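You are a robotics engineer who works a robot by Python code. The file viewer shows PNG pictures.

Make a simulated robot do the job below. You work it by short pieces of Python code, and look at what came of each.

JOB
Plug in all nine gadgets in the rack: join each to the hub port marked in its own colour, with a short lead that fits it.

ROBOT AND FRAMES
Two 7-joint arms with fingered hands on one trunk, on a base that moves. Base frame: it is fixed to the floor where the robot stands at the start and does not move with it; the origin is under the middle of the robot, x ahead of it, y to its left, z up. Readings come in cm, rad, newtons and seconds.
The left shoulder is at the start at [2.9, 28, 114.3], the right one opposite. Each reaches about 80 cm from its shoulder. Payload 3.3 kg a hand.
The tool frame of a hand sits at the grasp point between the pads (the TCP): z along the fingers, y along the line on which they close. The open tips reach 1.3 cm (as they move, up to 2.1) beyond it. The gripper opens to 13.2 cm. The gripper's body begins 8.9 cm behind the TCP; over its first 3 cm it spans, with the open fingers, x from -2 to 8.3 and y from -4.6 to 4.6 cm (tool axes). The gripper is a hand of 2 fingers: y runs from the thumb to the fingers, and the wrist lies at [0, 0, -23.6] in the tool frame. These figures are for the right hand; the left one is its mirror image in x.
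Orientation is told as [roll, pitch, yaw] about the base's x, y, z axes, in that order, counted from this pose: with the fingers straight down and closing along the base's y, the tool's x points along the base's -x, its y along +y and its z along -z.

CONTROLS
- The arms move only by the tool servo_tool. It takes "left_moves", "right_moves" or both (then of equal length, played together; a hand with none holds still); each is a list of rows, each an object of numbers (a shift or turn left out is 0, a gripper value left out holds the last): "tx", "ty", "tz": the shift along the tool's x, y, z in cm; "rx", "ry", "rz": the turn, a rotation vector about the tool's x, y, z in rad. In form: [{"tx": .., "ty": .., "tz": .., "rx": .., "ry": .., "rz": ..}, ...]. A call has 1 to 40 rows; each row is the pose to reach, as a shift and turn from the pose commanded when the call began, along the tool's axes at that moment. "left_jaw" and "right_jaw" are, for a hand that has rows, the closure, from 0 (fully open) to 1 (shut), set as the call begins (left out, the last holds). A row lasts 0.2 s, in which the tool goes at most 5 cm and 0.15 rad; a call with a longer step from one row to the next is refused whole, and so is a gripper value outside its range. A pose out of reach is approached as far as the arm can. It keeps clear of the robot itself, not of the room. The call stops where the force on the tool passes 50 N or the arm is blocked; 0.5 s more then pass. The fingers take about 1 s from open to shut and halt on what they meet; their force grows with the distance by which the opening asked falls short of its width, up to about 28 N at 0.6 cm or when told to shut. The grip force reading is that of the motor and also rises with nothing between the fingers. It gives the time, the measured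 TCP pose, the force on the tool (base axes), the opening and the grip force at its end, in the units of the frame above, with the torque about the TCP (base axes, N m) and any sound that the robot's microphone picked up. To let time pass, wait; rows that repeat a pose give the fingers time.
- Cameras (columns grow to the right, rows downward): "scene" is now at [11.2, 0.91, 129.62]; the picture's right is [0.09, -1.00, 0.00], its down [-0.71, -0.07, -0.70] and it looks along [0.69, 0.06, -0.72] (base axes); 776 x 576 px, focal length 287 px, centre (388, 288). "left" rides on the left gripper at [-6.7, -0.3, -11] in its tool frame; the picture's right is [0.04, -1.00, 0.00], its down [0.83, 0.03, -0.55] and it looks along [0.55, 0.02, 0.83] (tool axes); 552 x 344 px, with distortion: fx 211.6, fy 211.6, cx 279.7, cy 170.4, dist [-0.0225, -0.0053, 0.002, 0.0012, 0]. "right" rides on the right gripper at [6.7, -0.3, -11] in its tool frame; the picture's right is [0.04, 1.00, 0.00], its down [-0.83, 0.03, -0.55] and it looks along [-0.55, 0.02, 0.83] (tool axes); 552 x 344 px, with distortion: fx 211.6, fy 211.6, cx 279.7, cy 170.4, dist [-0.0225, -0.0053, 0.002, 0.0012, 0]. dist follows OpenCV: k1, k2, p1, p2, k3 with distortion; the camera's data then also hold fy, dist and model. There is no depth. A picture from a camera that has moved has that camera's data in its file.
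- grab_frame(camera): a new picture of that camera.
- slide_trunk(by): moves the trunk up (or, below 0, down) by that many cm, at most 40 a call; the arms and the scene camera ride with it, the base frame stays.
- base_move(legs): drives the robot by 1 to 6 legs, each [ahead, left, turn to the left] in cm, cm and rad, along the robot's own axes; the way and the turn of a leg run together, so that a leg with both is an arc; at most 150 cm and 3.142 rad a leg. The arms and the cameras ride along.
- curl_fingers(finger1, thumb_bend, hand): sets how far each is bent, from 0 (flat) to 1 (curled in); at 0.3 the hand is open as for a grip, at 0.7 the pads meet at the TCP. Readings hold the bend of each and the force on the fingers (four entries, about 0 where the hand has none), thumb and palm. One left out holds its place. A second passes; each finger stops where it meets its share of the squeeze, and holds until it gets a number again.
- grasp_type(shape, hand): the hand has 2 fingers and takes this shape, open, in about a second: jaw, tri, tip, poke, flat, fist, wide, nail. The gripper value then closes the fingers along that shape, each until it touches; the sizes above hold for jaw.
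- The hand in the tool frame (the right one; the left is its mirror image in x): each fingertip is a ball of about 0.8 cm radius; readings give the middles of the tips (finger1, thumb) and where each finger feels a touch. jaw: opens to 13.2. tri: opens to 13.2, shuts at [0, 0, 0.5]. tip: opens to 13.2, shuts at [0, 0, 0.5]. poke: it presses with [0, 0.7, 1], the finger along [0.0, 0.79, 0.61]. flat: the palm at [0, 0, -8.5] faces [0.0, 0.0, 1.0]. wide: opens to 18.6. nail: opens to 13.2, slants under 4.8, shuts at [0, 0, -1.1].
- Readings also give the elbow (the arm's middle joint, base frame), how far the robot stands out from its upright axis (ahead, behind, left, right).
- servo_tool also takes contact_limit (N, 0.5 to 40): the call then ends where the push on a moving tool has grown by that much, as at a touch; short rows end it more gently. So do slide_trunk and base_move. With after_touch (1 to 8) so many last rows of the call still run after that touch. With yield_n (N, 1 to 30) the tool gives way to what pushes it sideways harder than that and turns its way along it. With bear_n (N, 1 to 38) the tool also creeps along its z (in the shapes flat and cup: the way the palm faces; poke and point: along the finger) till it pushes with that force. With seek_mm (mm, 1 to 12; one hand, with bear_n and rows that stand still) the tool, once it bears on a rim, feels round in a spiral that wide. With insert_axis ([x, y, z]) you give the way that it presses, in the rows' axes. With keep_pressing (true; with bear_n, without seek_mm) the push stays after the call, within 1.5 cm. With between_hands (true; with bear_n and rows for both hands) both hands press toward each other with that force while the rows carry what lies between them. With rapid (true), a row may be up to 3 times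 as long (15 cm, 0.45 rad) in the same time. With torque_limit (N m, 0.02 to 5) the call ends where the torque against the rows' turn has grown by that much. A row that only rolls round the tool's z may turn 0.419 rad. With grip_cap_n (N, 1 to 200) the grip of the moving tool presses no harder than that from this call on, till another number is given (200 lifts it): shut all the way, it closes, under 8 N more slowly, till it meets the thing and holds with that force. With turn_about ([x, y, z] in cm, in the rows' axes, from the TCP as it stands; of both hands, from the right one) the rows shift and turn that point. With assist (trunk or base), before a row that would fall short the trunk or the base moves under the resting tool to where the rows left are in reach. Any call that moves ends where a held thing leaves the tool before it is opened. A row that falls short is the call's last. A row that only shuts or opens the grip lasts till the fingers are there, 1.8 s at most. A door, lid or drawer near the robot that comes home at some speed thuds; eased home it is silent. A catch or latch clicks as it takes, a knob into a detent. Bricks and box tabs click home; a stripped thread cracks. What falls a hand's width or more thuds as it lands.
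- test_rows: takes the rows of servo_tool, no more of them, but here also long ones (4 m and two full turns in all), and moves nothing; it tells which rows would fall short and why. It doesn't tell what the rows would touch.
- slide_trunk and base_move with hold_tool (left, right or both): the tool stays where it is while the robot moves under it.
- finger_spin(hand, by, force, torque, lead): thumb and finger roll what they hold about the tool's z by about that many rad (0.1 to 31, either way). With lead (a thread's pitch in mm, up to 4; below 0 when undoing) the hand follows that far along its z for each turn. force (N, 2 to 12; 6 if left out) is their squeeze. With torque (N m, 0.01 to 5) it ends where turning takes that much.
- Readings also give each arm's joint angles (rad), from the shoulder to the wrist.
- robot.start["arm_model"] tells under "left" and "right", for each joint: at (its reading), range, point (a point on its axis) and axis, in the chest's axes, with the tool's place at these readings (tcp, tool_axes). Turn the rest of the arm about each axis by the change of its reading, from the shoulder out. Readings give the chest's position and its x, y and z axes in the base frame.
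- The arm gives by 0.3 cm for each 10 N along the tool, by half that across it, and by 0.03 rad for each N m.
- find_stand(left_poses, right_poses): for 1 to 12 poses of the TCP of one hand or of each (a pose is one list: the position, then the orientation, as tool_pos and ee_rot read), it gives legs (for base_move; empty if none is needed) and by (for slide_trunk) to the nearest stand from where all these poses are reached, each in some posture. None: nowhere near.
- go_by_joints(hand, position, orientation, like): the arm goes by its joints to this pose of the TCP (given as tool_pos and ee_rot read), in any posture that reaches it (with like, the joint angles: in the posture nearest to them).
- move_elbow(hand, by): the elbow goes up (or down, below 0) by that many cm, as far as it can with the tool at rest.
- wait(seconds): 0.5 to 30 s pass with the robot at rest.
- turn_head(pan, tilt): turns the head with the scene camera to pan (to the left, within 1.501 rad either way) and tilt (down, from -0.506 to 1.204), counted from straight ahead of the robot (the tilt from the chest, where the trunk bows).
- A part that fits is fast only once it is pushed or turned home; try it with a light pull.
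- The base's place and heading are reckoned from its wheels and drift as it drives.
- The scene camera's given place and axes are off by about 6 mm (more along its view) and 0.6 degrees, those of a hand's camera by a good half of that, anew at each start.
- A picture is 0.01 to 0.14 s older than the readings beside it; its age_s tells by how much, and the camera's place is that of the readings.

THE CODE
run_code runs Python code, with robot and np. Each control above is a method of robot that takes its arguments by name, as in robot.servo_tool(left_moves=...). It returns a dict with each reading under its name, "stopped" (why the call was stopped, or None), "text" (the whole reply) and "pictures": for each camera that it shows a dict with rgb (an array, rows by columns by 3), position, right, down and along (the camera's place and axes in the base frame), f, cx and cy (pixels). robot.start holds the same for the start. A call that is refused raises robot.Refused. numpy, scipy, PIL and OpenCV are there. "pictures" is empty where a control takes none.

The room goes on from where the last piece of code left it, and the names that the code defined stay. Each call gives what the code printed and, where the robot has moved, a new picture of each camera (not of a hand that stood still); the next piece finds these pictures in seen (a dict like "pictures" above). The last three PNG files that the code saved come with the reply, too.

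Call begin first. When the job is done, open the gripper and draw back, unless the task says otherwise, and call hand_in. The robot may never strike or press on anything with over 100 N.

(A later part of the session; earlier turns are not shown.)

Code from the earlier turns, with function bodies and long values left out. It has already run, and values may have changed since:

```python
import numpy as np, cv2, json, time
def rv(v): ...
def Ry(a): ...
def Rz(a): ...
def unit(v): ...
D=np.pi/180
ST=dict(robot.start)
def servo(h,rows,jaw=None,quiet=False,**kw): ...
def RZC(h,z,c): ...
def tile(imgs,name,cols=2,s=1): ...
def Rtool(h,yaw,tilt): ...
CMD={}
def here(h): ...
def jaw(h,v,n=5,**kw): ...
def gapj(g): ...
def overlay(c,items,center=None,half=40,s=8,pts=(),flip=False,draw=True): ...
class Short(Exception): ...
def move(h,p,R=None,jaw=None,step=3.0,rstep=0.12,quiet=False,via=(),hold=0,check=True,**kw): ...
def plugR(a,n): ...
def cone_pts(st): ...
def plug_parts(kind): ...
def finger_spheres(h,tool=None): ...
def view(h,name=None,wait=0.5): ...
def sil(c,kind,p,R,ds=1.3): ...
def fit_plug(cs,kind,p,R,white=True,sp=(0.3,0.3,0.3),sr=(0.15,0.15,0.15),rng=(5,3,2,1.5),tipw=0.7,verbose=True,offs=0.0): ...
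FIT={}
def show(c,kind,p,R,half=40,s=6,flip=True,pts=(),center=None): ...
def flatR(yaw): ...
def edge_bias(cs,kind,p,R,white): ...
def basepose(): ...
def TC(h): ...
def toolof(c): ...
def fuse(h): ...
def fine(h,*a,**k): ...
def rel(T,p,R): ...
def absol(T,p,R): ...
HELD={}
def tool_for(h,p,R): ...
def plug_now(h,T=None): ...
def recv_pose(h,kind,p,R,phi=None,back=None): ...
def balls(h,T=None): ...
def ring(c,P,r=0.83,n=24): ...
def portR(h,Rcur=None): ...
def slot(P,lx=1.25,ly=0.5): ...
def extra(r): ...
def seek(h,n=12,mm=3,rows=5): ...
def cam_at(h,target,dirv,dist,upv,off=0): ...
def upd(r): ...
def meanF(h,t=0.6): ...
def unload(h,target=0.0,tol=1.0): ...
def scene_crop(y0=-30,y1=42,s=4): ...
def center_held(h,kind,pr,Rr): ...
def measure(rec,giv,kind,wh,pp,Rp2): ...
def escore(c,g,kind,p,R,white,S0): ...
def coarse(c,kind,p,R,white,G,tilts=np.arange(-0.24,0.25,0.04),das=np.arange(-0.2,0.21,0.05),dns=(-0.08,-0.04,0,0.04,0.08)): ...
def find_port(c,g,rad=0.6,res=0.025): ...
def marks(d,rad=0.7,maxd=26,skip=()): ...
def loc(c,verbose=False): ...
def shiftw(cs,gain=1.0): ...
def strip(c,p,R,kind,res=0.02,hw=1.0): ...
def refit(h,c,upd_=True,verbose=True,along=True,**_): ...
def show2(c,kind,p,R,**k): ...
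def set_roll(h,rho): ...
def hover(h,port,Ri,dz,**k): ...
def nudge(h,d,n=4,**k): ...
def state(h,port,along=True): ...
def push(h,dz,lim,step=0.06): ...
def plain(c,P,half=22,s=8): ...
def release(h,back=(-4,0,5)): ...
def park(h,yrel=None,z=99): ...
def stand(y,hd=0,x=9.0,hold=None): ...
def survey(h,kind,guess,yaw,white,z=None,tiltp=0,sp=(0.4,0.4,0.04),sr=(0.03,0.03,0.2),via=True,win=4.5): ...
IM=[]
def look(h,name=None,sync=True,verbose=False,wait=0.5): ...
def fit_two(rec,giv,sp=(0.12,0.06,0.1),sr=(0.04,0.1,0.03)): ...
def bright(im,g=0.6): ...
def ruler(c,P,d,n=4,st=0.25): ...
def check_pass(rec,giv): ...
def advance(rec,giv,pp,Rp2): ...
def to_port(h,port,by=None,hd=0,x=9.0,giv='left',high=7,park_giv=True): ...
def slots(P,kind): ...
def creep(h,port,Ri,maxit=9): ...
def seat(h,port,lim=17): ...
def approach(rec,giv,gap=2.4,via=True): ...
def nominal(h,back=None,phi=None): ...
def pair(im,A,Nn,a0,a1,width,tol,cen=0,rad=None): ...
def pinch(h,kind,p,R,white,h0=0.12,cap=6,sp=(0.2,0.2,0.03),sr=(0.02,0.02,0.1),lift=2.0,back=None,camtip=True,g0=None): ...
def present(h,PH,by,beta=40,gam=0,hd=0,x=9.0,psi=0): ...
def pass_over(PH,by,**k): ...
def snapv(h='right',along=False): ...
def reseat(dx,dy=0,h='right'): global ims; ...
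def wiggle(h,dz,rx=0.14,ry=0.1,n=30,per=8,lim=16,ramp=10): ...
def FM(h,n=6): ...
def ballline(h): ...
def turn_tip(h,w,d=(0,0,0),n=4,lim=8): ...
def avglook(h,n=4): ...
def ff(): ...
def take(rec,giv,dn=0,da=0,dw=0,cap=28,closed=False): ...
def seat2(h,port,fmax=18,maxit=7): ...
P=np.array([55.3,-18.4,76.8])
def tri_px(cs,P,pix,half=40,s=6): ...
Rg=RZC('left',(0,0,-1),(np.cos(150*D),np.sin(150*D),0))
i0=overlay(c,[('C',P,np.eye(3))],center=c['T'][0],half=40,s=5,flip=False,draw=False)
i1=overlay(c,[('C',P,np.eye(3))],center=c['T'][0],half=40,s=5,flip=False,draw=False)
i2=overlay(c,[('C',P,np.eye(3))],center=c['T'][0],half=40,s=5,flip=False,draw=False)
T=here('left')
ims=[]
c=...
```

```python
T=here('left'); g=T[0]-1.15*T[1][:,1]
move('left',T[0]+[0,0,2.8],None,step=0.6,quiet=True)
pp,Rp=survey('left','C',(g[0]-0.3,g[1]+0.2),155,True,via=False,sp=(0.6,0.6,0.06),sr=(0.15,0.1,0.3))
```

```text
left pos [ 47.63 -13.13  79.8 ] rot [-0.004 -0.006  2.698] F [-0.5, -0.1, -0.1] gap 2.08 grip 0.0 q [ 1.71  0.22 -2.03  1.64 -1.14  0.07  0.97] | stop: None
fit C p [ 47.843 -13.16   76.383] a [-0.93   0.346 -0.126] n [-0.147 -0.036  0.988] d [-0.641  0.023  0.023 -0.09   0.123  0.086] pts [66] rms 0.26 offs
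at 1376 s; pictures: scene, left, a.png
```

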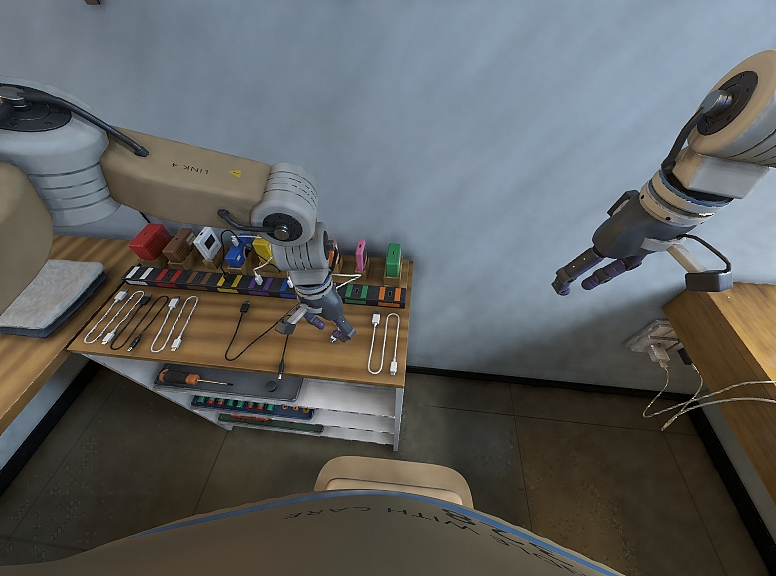

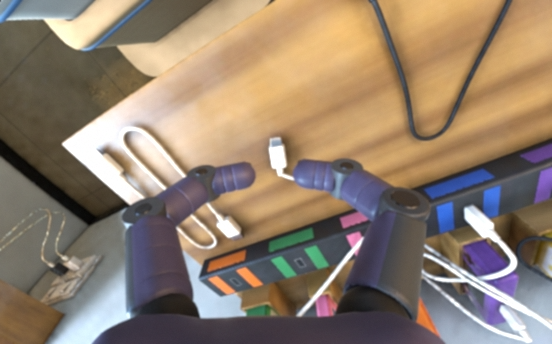

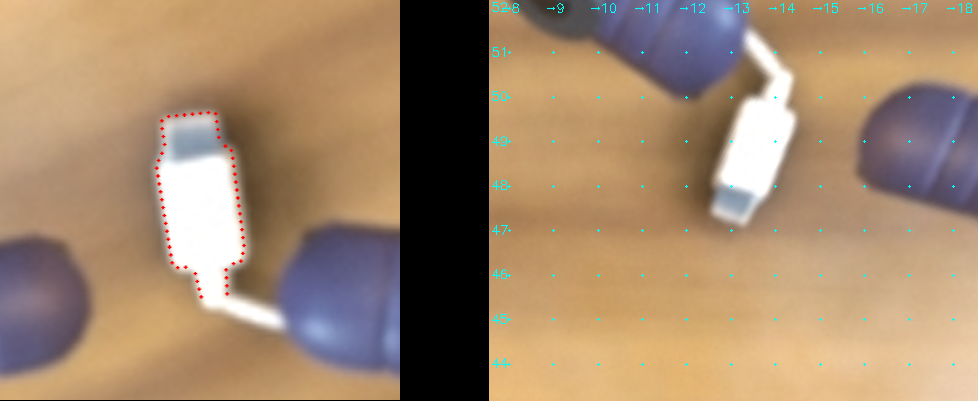

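```python
def held_ok(h): return min(ST[h+'_finger forces'][0],ST[h+'_finger forces'][4])>1.5 and ST[h+'_finger_gap']>0.1
def pass_over(PH,by,**k):
    keep=list(IM); present('left',PH,by,**k)
    if not held_ok('left'): raise Exception('lost it')
    approach('right','left'); advance('right','left',*plug_now('left')); tile(IM,'a.png',2,s=1.4)
pinch('left','C',pp,Rp,True,h0=0.12,sr=(0.05,0.05,0.1)); print(HELD['left'][2])
```

```text
before closing [-0.295  0.072 -0.511] tcp z 75.88
held [-0.337 -0.065 -0.498] [-0.998 -0.03   0.052] gap 0.6 [5.1, 0.0, 0.0, 0.0, 4.6, 0.0] [[0.22, 0.6, -0.37], [0.24, -0.6, -0.5]]
[[-0.998 -0.029 -0.053]
 [-0.03   0.999  0.02 ]
 [ 0.052  0.022 -0.998]]
at 1383 s; pictures: scene, left, a.png
```

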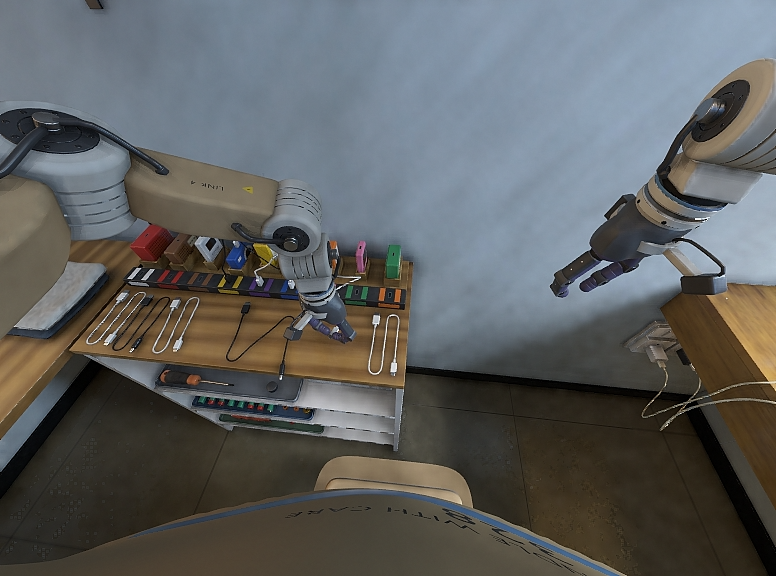

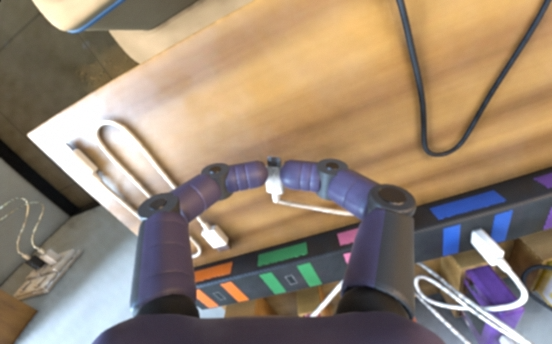

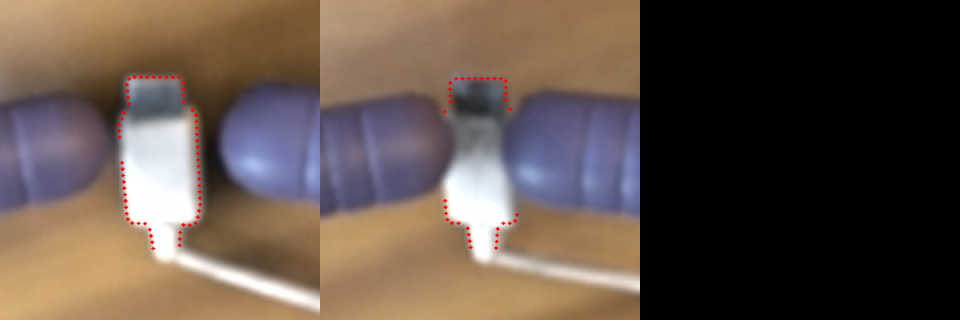

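```python
try:
    pass_over((49.5,-12,90.5),-6,beta=18,gam=-35)
except Short as e: print('Short',e)
```

```text
base [  8.983 -27.875  -0.004] stopped in leg 1: the held thing left the tool; the commanded pose is now the measured one
left pos [ 49.7  -12.52  90.72] rot [1.041 0.838 2.678] F [-0.3, -0.5, 0.6] gap 0.0 grip 6.1 q [ 1.34  0.93 -1.77  1.53 -0.33  0.86 -0.04] | stop: stopped in leg 1: the held thing left the tool; the commanded pose is now the measured one
Traceback (most recent call last):
  File "code166", line 2, in <module>
    pass_over((49.5,-12,90.5),-6,beta=18,gam=-35)
    ~~~~~~~~~^^^^^^^^^^^^^^^^^^^^^^^^^^^^^^^^^^^^
  File "code165", line 4, in pass_over
    if not held_ok('left'): raise Exception('lost it')
                            ^^^^^^^^^^^^^^^^^^^^^^^^^^
Exception: lost it
at 1391 s; pictures: scene, left
```

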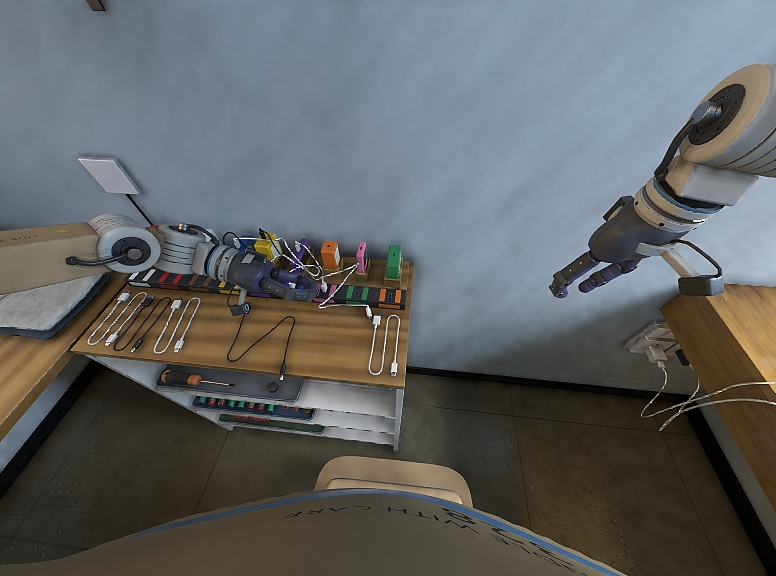

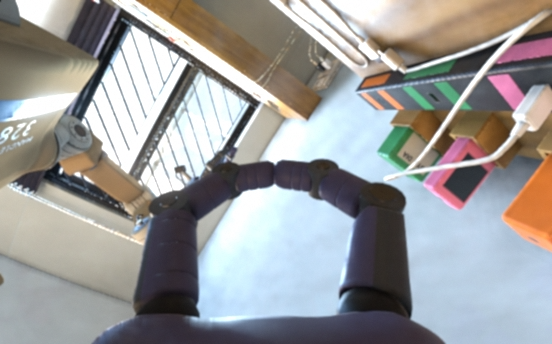

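```python
HELD.pop('left',None)
T=here('left'); move('left',T[0]+[-2,3,4],None,step=2.5,quiet=True,contact_limit=3)
jaw('left',gapj(1.7),n=3,quiet=True)
cs=[]
for yaw in (135,180,225):
    Rg=RZC('left',(0,0,-1),(np.cos(yaw*D),np.sin(yaw*D),0))
    try:
        move('left',(53.8,-18.8,82),Rg,step=2.5,contact_limit=3,quiet=True,via=[((49,-15,92),Rg)] if yaw==135 else []); cs.append(look('left'))
    except Short as e: print('short',yaw,e)
P=np.array([55.0,-19.2,76.8])
tile([overlay(c,[('C',P,np.eye(3))],center=P,half=40,s=6,flip=False,draw=False) for c in cs],'a.png',3)
print([c['nm'] for c in cs])
```

```text
[4, 2, 3]
at 1421 s; pictures: scene, left, a.png
```

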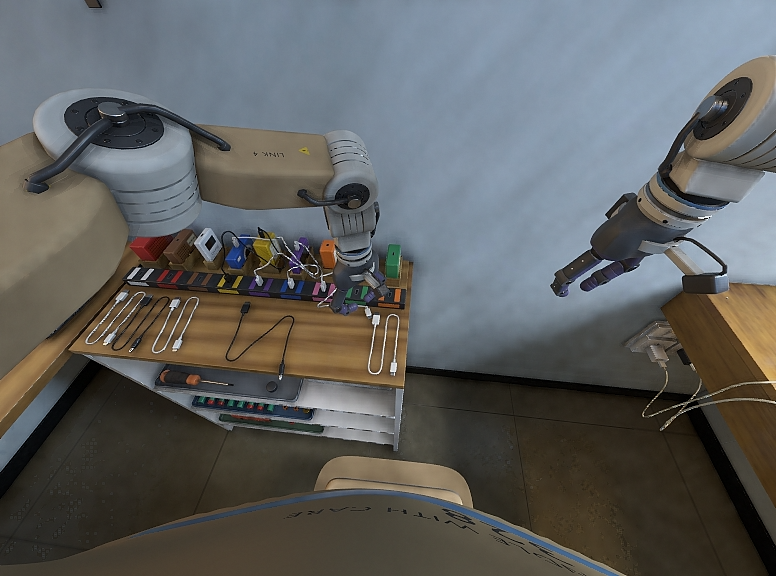

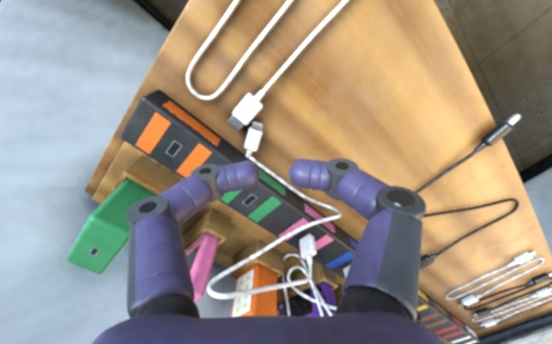

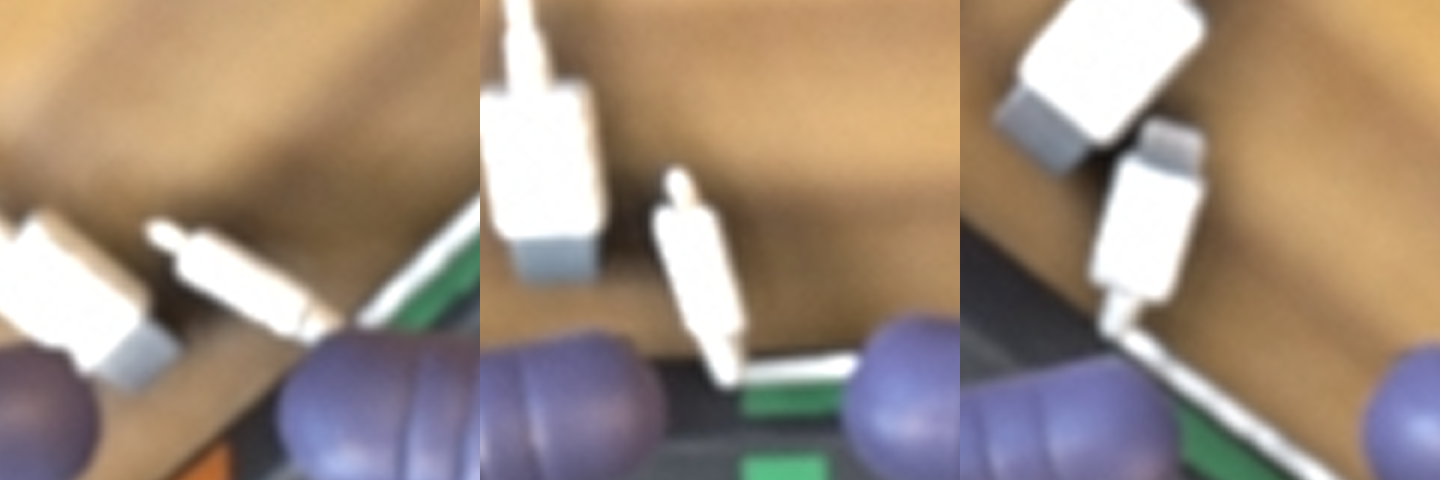

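```python
tp,e2=tri_px(cs,P,[(153,226),(675-480,178),(1175-960,128)]); print(tp,e2)
a=unit(np.array([-0.9,-0.27,-0.3])); n0=unit(np.array([0,0,1.])-a*a[2]); R0=plugR(a,rv(a*-75*D)@n0)
pC,RC=fit_plug(cs,'C',tp-0.6*a,R0,True,sp=(0.3,0.3,0.3),sr=(0.3,0.15,0.15),rng=(5,3,2,1.5),offs=0.08); o=FIT['offs'].copy()
ims=[show(c,'C',pC+o[i],RC,s=5,flip=False,half=35) for i,c in enumerate(cs)]
G=pC-0.7*RC[:,0]; Rg=RZC('left',(0,0,-1),(np.cos(188*D),np.sin(188*D),0))
move('left',(G[0],G[1],79.3),Rg,step=1.5,contact_limit=3,jaw=gapj(1.2),quiet=True)
c=look('left'); p,R=fit_plug([c],'C',pC,RC,True,sp=(0.2,0.2,0.1),sr=(0.1,0.05,0.05),rng=(5,3,2,1.5)); ims.append(show(c,'C',p,R,flip=False,s=5,half=35))
tile(ims,'a.png',4); print(G)
```

```text
[ 54.347 -20.192  75.692] 3.328076759719522
fit C p [ 54.728 -19.996  76.345] a [-0.879 -0.298 -0.373] n [ 0.189 -0.934  0.302] d [ 0.    -0.498  0.053  0.058 -0.011  0.079] pts [56, 42, 44] rms 0.4 offs [ 0.024  0.032  0.019 -0.075 -0.019 -0.025]
fit C p [ 54.5   -20.179  76.449] a [-0.834 -0.414 -0.365] n [ 0.006 -0.668  0.744] d [ 0.215 -0.155  0.16   0.544 -0.107  0.067] pts [73] rms 0.37 offs 
[ 55.343 -19.787  76.606]
at 1423 s; pictures: scene, left, a.png
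```

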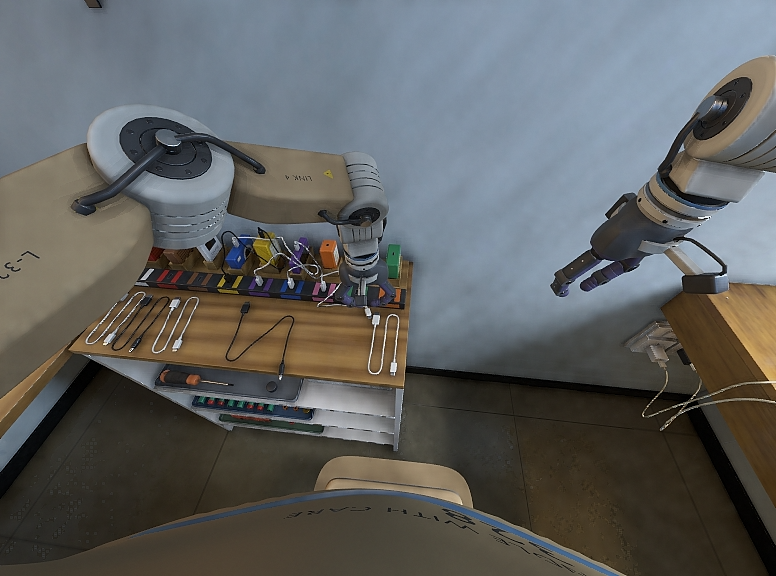

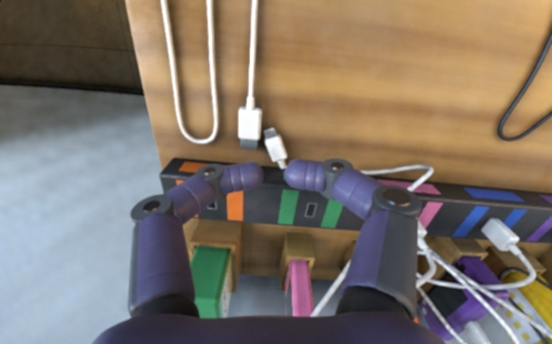

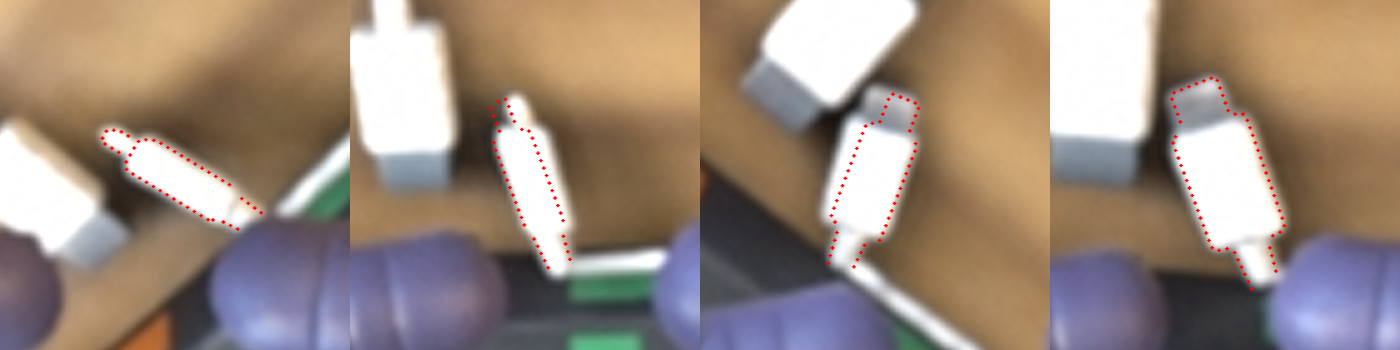

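```python
cs=[look('left')]
for yaw in (140,228):
    Rg=RZC('left',(0,0,-1),(np.cos(yaw*D),np.sin(yaw*D),0))
    move('left',(55.3,-19.8,81.5),Rg,step=2.5,contact_limit=3,quiet=True); cs.append(look('left'))
pC,RC=fit_plug(cs,'C',p,flatR(205)@Ry(0.25),True,sp=(0.3,0.3,0.3),sr=(0.4,0.2,0.15),rng=(5,3,2,1.5),offs=0.08); o=FIT['offs'].copy()
tile([show(c,'C',pC+o[i],RC,s=6,flip=False,half=35) for i,c in enumerate(cs)],'a.png',3)
```

```text
fit C p [ 54.465 -20.173  76.684] a [-0.913 -0.406 -0.046] n [-0.05  -0.001  0.999] d [-0.029 -0.021  0.235  0.022 -0.204 -0.015] pts [75, 70, 65] rms 0.27 offs [ 0.115  0.081  0.038  0.126 -0.102  0.044]
at 1430 s; pictures: scene, left, a.png
```

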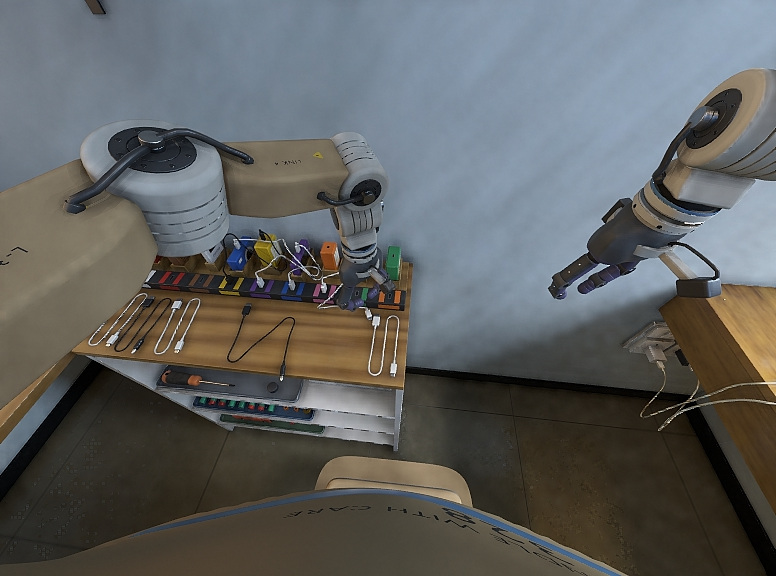

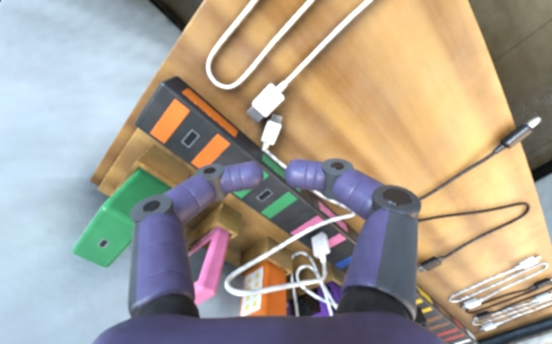

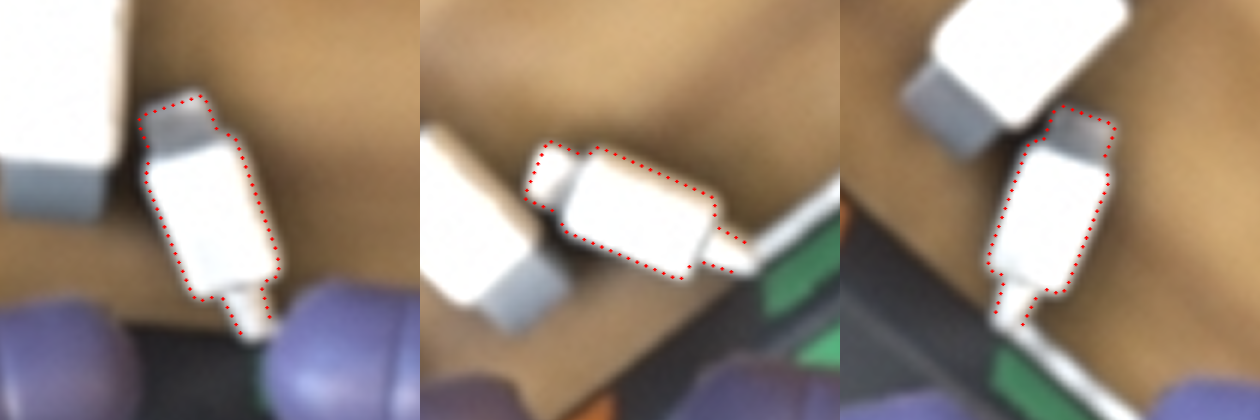

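```python
Rg=RZC('left',(0,0,-1),(-1,0,0))
move('left',(55.0,-19.0,81.5),Rg,step=2,quiet=True)
upd(robot.grasp_type(shape='jaw',hand='left')); jaw('left',1.0,n=7,grip_cap_n=6,quiet=True)
print(ST['left_fingertips'])
c=look('left'); pC[2]=76.4; p,R=fit_plug([c],'C',pC,RC,True,sp=(0.3,0.3,0.05),sr=(0.03,0.03,0.1),rng=(5,3,2,1.5))
G=p-0.85*R[:,0]; t=np.array(ST['left_fingertips'][0]); tgt=G-Rg@t
fine('left',(tgt[0],tgt[1],78.8),Rg,step=0.8,contact_limit=2,quiet=True)
c=look('left'); i0=overlay(c,[('C',p,R)],center=G,half=40,s=5,flip=False,draw=False)
fine('left',(tgt[0],tgt[1],77.6),Rg,step=0.1,contact_limit=1.5)
c=look('left'); print(ST.get('left_touch'),ST['left_finger forces'],ST['left_mean force'])
tile([i0,overlay(c,[('C',p,R)],center=G,half=40,s=5,flip=False,draw=False)],'a.png',2)
```

```text
[[0.04, 0.42, 0.48], [0.0, -0.86, 0.42]]
fit C p [ 54.533 -20.109  76.415] a [-0.898 -0.437 -0.054] n [-0.056 -0.008  0.998] d [-0.089 -0.03   0.012 -0.004  0.008  0.034] pts [53] rms 0.27 offs 
left pos [ 55.41 -19.37  78.24] rot [-0.002  0.004 -3.14 ] F [0.6, 0.2, 0.2] gap 0.0 grip 5.8 q [ 1.64 -0.14 -2.19  0.97 -1.06  0.36  1.2 ] | stop: stopped in row 9 (left hand): the force on the tool changed by as much as was asked; the commanded pose now lies on the row's line, as far along as the tool got
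None [0.0, 0.0, 0.0, 0.0, 0.0, 0.1] [-0.38, -0.2, -0.04]
at 1444 s; pictures: scene, left, a.png
```

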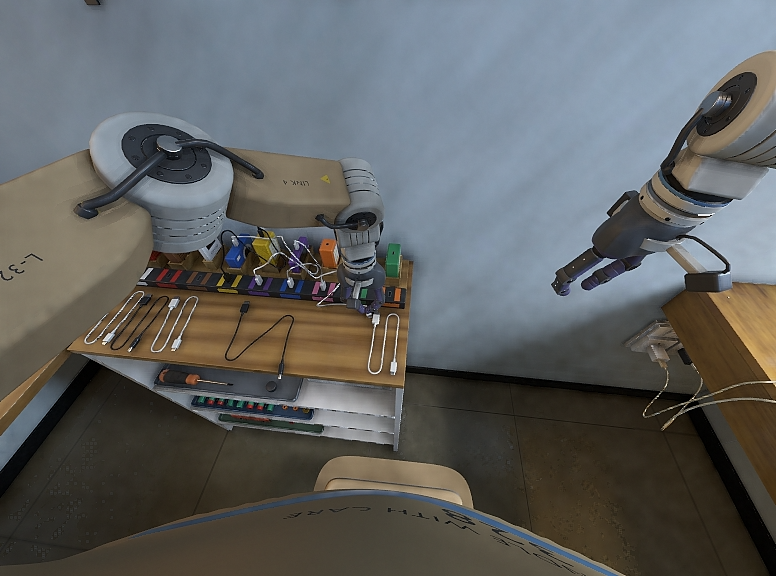

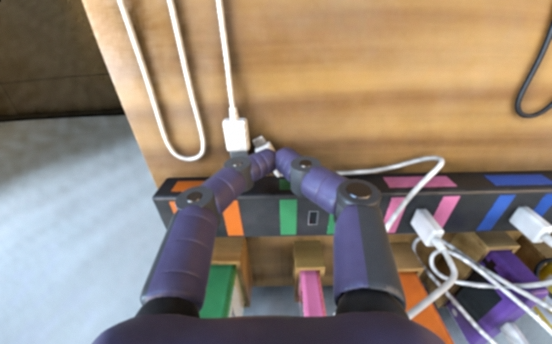

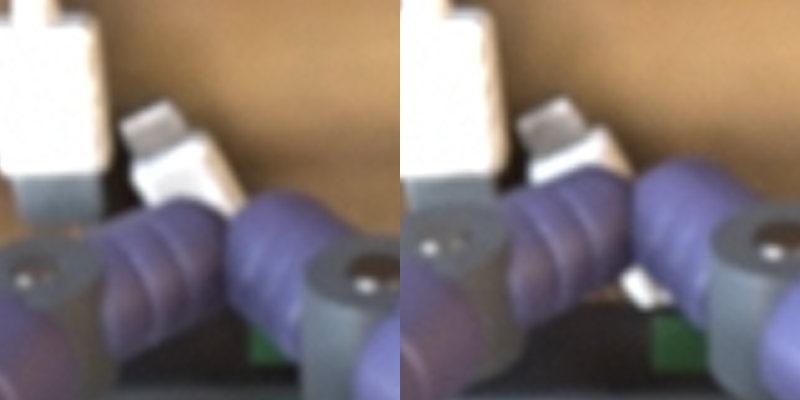

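```python
def drag(h,d,n=10,N=2,pre=4):
    T=here(h); t=T[1].T@np.array(d,float)
    rows=[{}]*pre+[dict(tx=float(t[0]*i/n),ty=float(t[1]*i/n)) for i in range(1,n+1)]
    r=servo(h,rows,bear_n=N); CMD.pop(h,None); return r
drag('left',(-1.8,2.5,0))
c=look('left'); print(ST.get('left_touch'),ST['left_finger forces'],ST['left_mean force'])
tile([overlay(c,[('C',p,R)],center=c['T'][0]-[0,0,1.5],half=50,s=5,flip=False,draw=False)],'a.png',2)
```

```text
left pos [ 53.6  -16.88  77.71] rot [-0.002  0.004 -3.14 ] F [0.3, -0.7, 0.5] gap 0.0 grip 6.1 q [ 1.66 -0.   -2.14  1.19 -1.06  0.24  1.25] | stop: None
None [0.1, 0.0, 0.1, 0.0, 0.0, 0.1] [-0.18, -0.4, -0.02]
at 1448 s; pictures: scene, left, a.png
```

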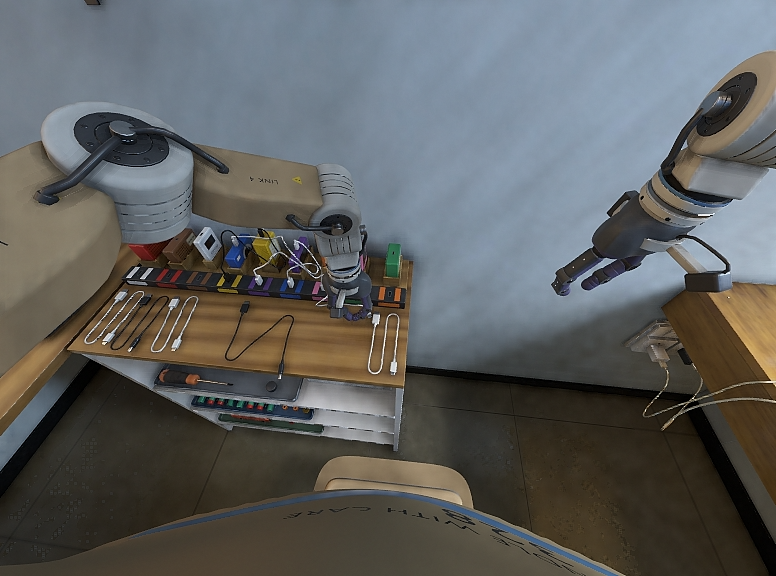

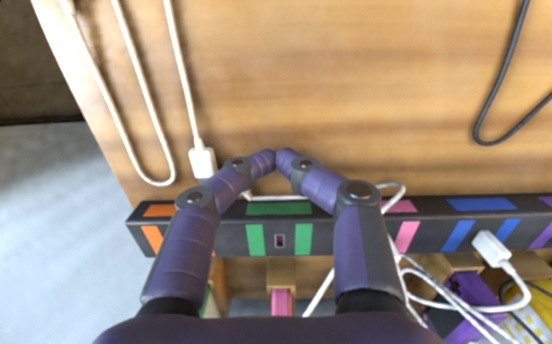

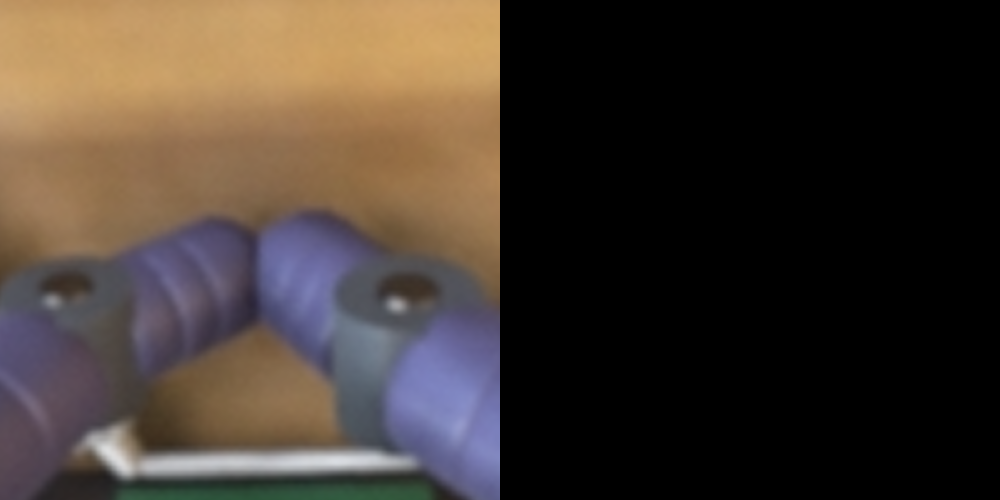

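```python
T=here('left'); move('left',T[0]+[-0.5,0,3],None,step=1,quiet=True)
Rg=Rtool('left',0,30)
move('left',(54,-18.5,80.5),Rg,step=1,rstep=0.1,quiet=True,contact_limit=3)
c=look('left'); p,R=fit_plug([c],'C',p,R,True,sp=(0.4,0.4,0.05),sr=(0.03,0.03,0.2),rng=(6,4,2,1.5)); i0=show(c,'C',p,R,flip=False,s=5)
G=p-0.85*R[:,0]; t=np.array(ST['left_fingertips'][0]); tgt=np.array([G[0],G[1],76.7+0.78])-Rg@t; print(tgt)
fine('left',tgt+[0,0,0.6],Rg,step=0.6,contact_limit=2,quiet=True)
c=look('left'); i1=show(c,'C',p,R,flip=False,s=5)
drag('left',(0,0,0),n=1,N=3,pre=12)
c=look('left'); print(ST.get('left_touch'),ST['left_finger forces'],ST['left_mean force'])
tile([i0,i1,show(c,'C',p,R,flip=False,s=5)],'a.png',3)
```

```text
fit C p [ 54.534 -20.129  76.425] a [-0.887 -0.46  -0.051] n [-0.053 -0.01   0.999] d [ 0.008  0.018  0.01  -0.003 -0.002  0.026] pts [60] rms 0.25 offs 
[ 55.012 -19.318  77.876]
left pos [ 55.29 -19.19  78.11] rot [ 0.001  0.524 -3.136] F [0.3, 0.3, 3.4] gap 0.0 grip 6.3 q [ 1.64 -0.01 -2.15  1.62 -1.02 -0.52  1.63] | stop: None
None [0.1, 0.1, 0.0, 0.1, 0.0, 0.0] [-0.33, -0.22, 3.84]
at 1456 s; pictures: scene, left, a.png
```

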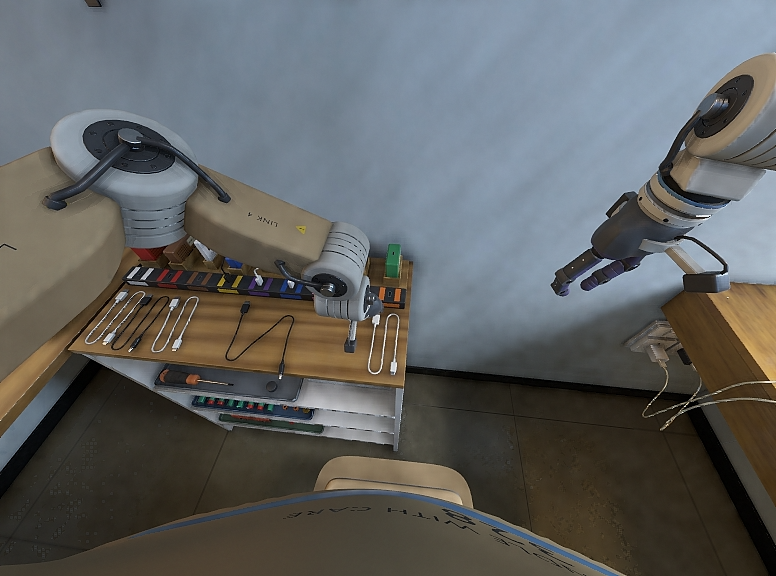

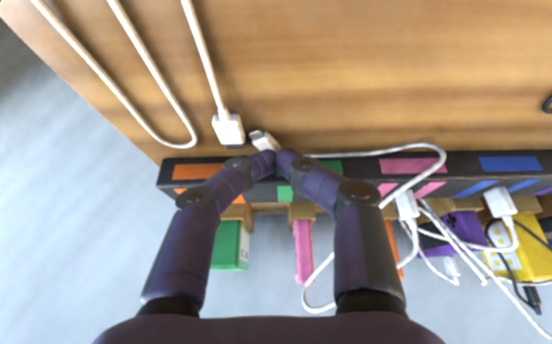

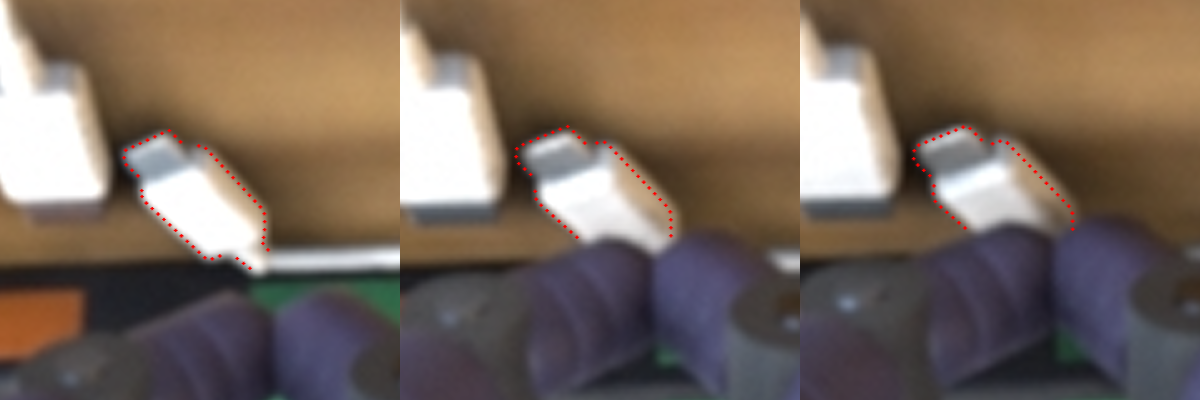

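```python
def drag(h,d,n=10,N=2,pre=1):
    T=here(h); t=T[1].T@np.array(d,float)
    rows=[{}]*pre+[dict(tx=float(t[0]*i/n),ty=float(t[1]*i/n),tz=float(t[2]*i/n)) for i in range(1,n+1)]
    r=servo(h,rows,bear_n=N); CMD.pop(h,None); return r
drag('left',(-0.9,0.9,0),n=8,N=3)
c=look('left'); print(ST.get('left_touch'),ST['left_finger forces'],ST['left_mean force'])
tile([show(c,'C',p,R,flip=False,s=6)],'a.png',2)
```

```text
left pos [ 54.4  -18.28  77.76] rot [-0.     0.523 -3.136] F [-0.4, 0.5, 0.3] gap 0.0 grip 6.0 q [ 1.63  0.02 -2.16  1.67 -1.02 -0.55  1.66] | stop: None
None [0.1, 0.1, 0.1, 0.1, 0.1, 0.0] [0.51, 0.65, -0.2]
at 1459 s; pictures: scene, left, a.png
```

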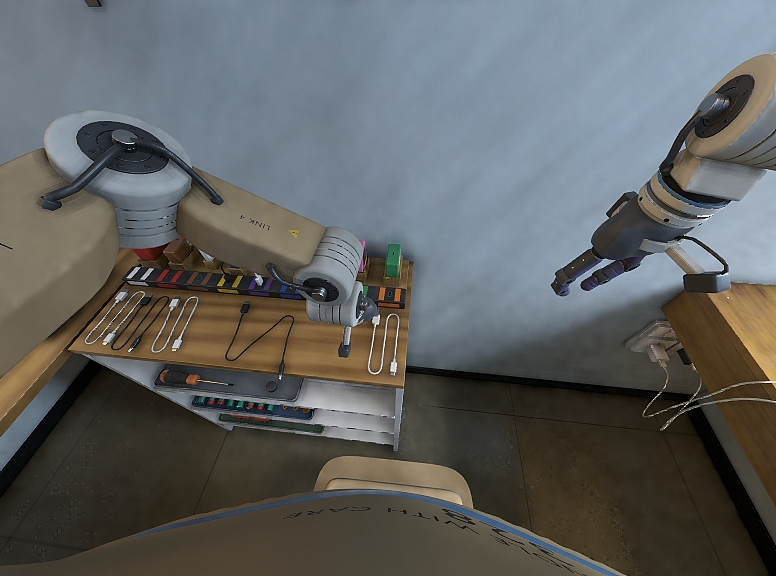

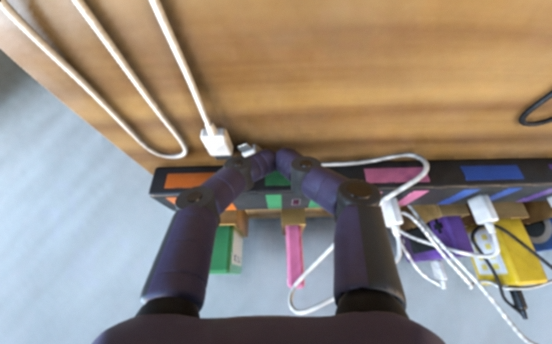

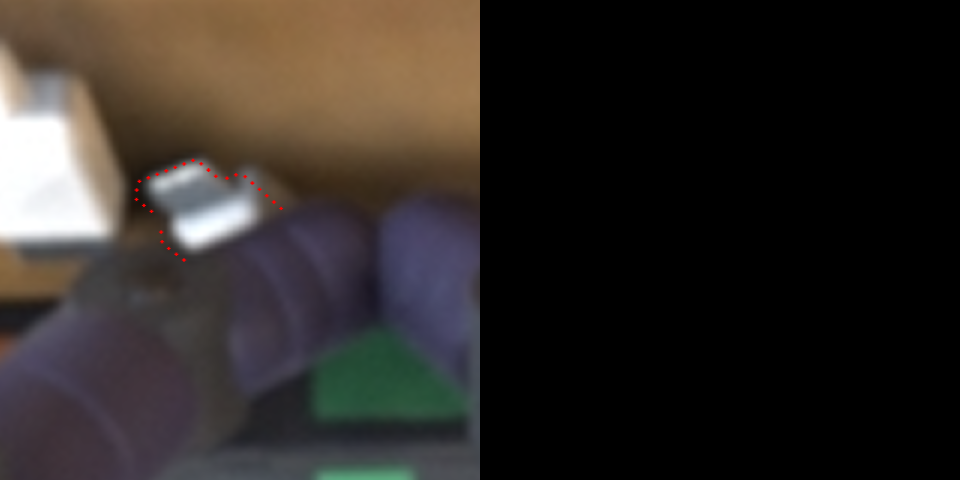

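```python
T=here('left'); move('left',T[0]+[-0.5,0,3],None,step=1,quiet=True)
Rg=RZC('left',(0,0,-1),(-1,0,0))
move('left',(55.3,-18.8,80.3),Rg,step=1,rstep=0.1,quiet=True,contact_limit=3,jaw=gapj(2.2),hold=3)
c=look('left'); p,R=fit_plug([c],'C',p,R,True,sp=(0.4,0.4,0.05),sr=(0.03,0.03,0.2),rng=(6,4,2,1.5))
pA,RA=fit_plug([c],'A',np.array([54.85,-21.9,76.43]),flatR(0),True,sp=(0.4,0.4,0.05),sr=(0.03,0.03,0.2),rng=(6,4,2,1.5))
t=np.array(ST['left_fingertips'][0]); print(t)
G=p-1.1*R[:,0]+1.08*R[:,1]*np.sign(-R[1,1]); print(G); tgt=np.array([G[0],G[1],77.3])-Rg@t; print(tgt)
fine('left',tgt+[0,0,1.0],Rg,step=0.6,contact_limit=2,quiet=True)
c=look('left'); i1=show(c,'C',p,R,flip=False,s=5)
fine('left',tgt,Rg,step=0.1,contact_limit=1.5)
c=look('left'); tile([i1,show(c,'C',p,R,flip=False,s=5)],'a.png',2)
```

```text
fit C p [ 54.721 -19.946  76.461] a [-0.858 -0.509 -0.069] n [-0.067 -0.023  0.997] d [-0.252 -0.076  0.025 -0.004  0.019  0.057] pts [72] rms 0.26 offs 
fit A p [ 54.801 -21.768  76.421] a [ 1.    -0.021 -0.008] n [0.008 0.    1.   ] d [-0.049  0.132 -0.009 -0.001  0.008 -0.021] pts [105] rms 0.26 offs 
[0.04 1.94 0.47]
[ 56.215 -20.315  76.553]
[ 56.175 -18.375  77.77 ]
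left pos [ 56.11 -18.54  77.7 ] rot [ 0.001 -0.001  3.137] F [0.5, -0.6, 2.2] gap 2.19 grip 0.1 q [ 1.6  -0.13 -2.15  0.88 -1.1   0.35  1.1 ] | stop: stopped in row 11 (left hand): the force on the tool changed by as much as was asked; the commanded pose now lies on the row's line, as far along as the tool got
at 1468 s; pictures: scene, left, a.png
```

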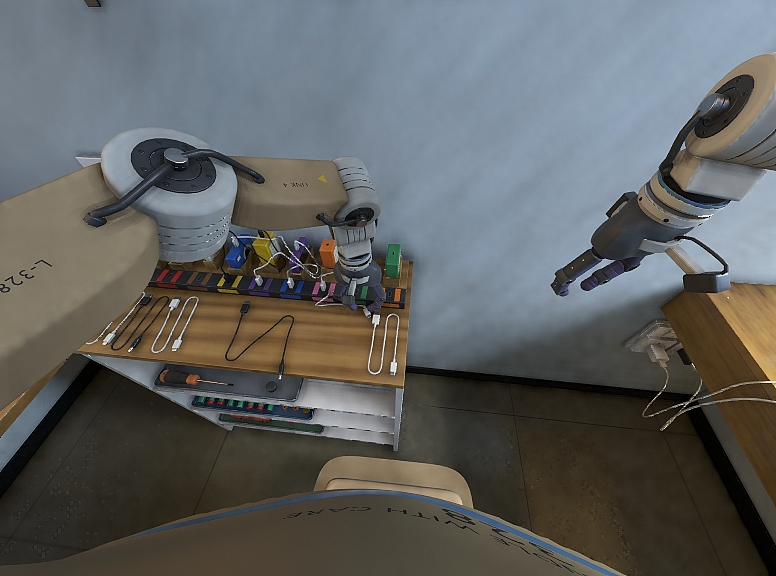

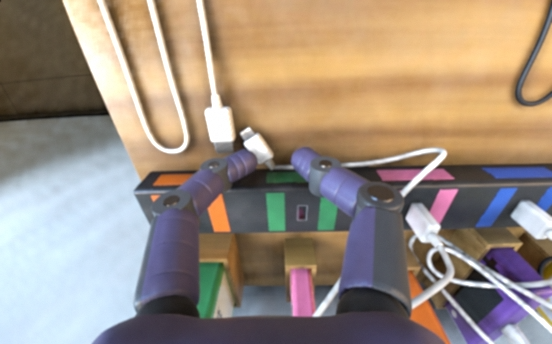

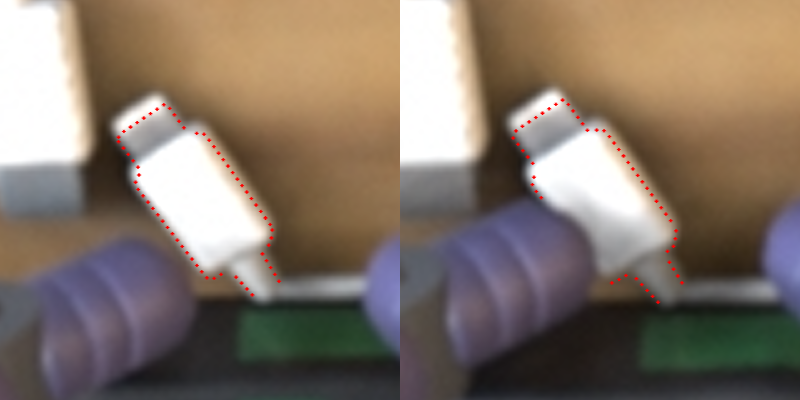

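```python
T=here('left'); ims=[]; z=T[0][2]+0.15
for d in ((-1.2,0.9),(-2.4,2.2)):
    fine('left',(T[0][0]+d[0],T[0][1]+d[1],z),None,step=0.25,contact_limit=2.5); c=look('left'); ims.append(overlay(c,[('C',p,R)],center=c['T'][0]-[0,1,1.5],half=50,s=5,flip=False,draw=False))
tile(ims,'a.png',2)
```

```text
left pos [ 54.97 -17.68  77.96] rot [ 0.001 -0.001  3.137] F [1.0, -0.3, 1.4] gap 2.22 grip 0.0 q [ 1.62 -0.06 -2.1   1.03 -1.11  0.27  1.14] | stop: None
left pos [ 53.51 -16.23  78.08] rot [ 0.001 -0.001  3.137] F [1.1, -0.8, 0.0] gap 2.25 grip 0.0 q [ 1.63  0.02 -2.06  1.17 -1.12  0.21  1.19] | stop: None
at 1473 s; pictures: scene, left, a.png
```

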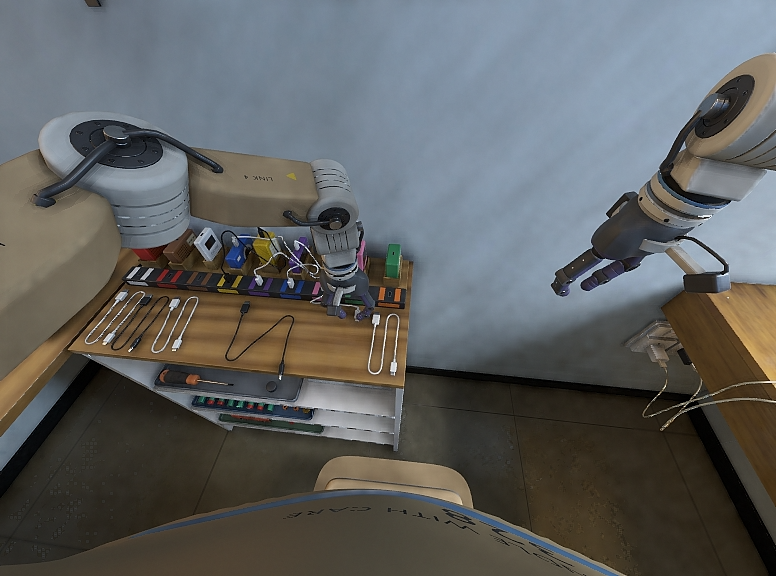

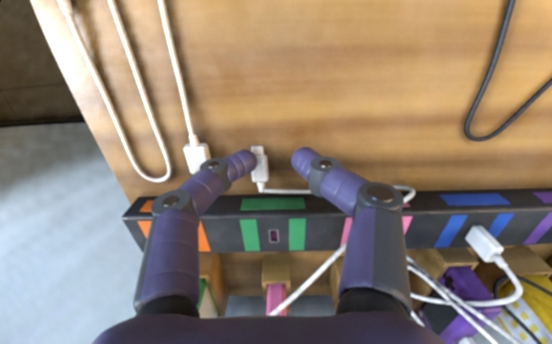

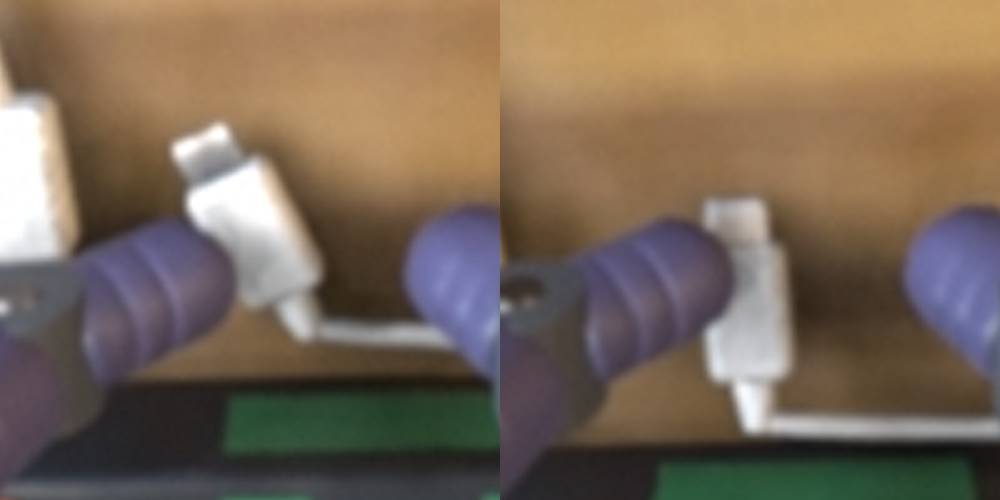

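```python
T=here('left'); fine('left',T[0]+[0.5,0.9,0],None,step=0.25,contact_limit=2.5,quiet=True)
T=here('left'); move('left',T[0]+[0,-0.4,4],None,step=1,quiet=True)
upd(robot.grasp_type(shape='nail',hand='left')); jaw('left',gapj(1.7),n=7,quiet=True)
pp,Rp=survey('left','C',(53.9,-16.6),180,True,via=False,sp=(0.6,0.6,0.04),sr=(0.05,0.05,0.3))
```

```text
left pos [ 54.37 -16.26  79.53] rot [-0.009 -0.006 -3.137] F [-0.3, -0.3, -0.6] gap 1.66 grip 0.0 q [ 1.65  0.   -2.05  1.11 -1.17  0.24  1.16] | stop: None
fit C p [ 53.938 -16.406  76.381] a [-0.965  0.251 -0.074] n [-0.062  0.058  0.996] d [-0.038 -0.194  0.021  0.05   0.069 -0.256] pts [69] rms 0.31 offs
at 1484 s; pictures: scene, left, a.png
```

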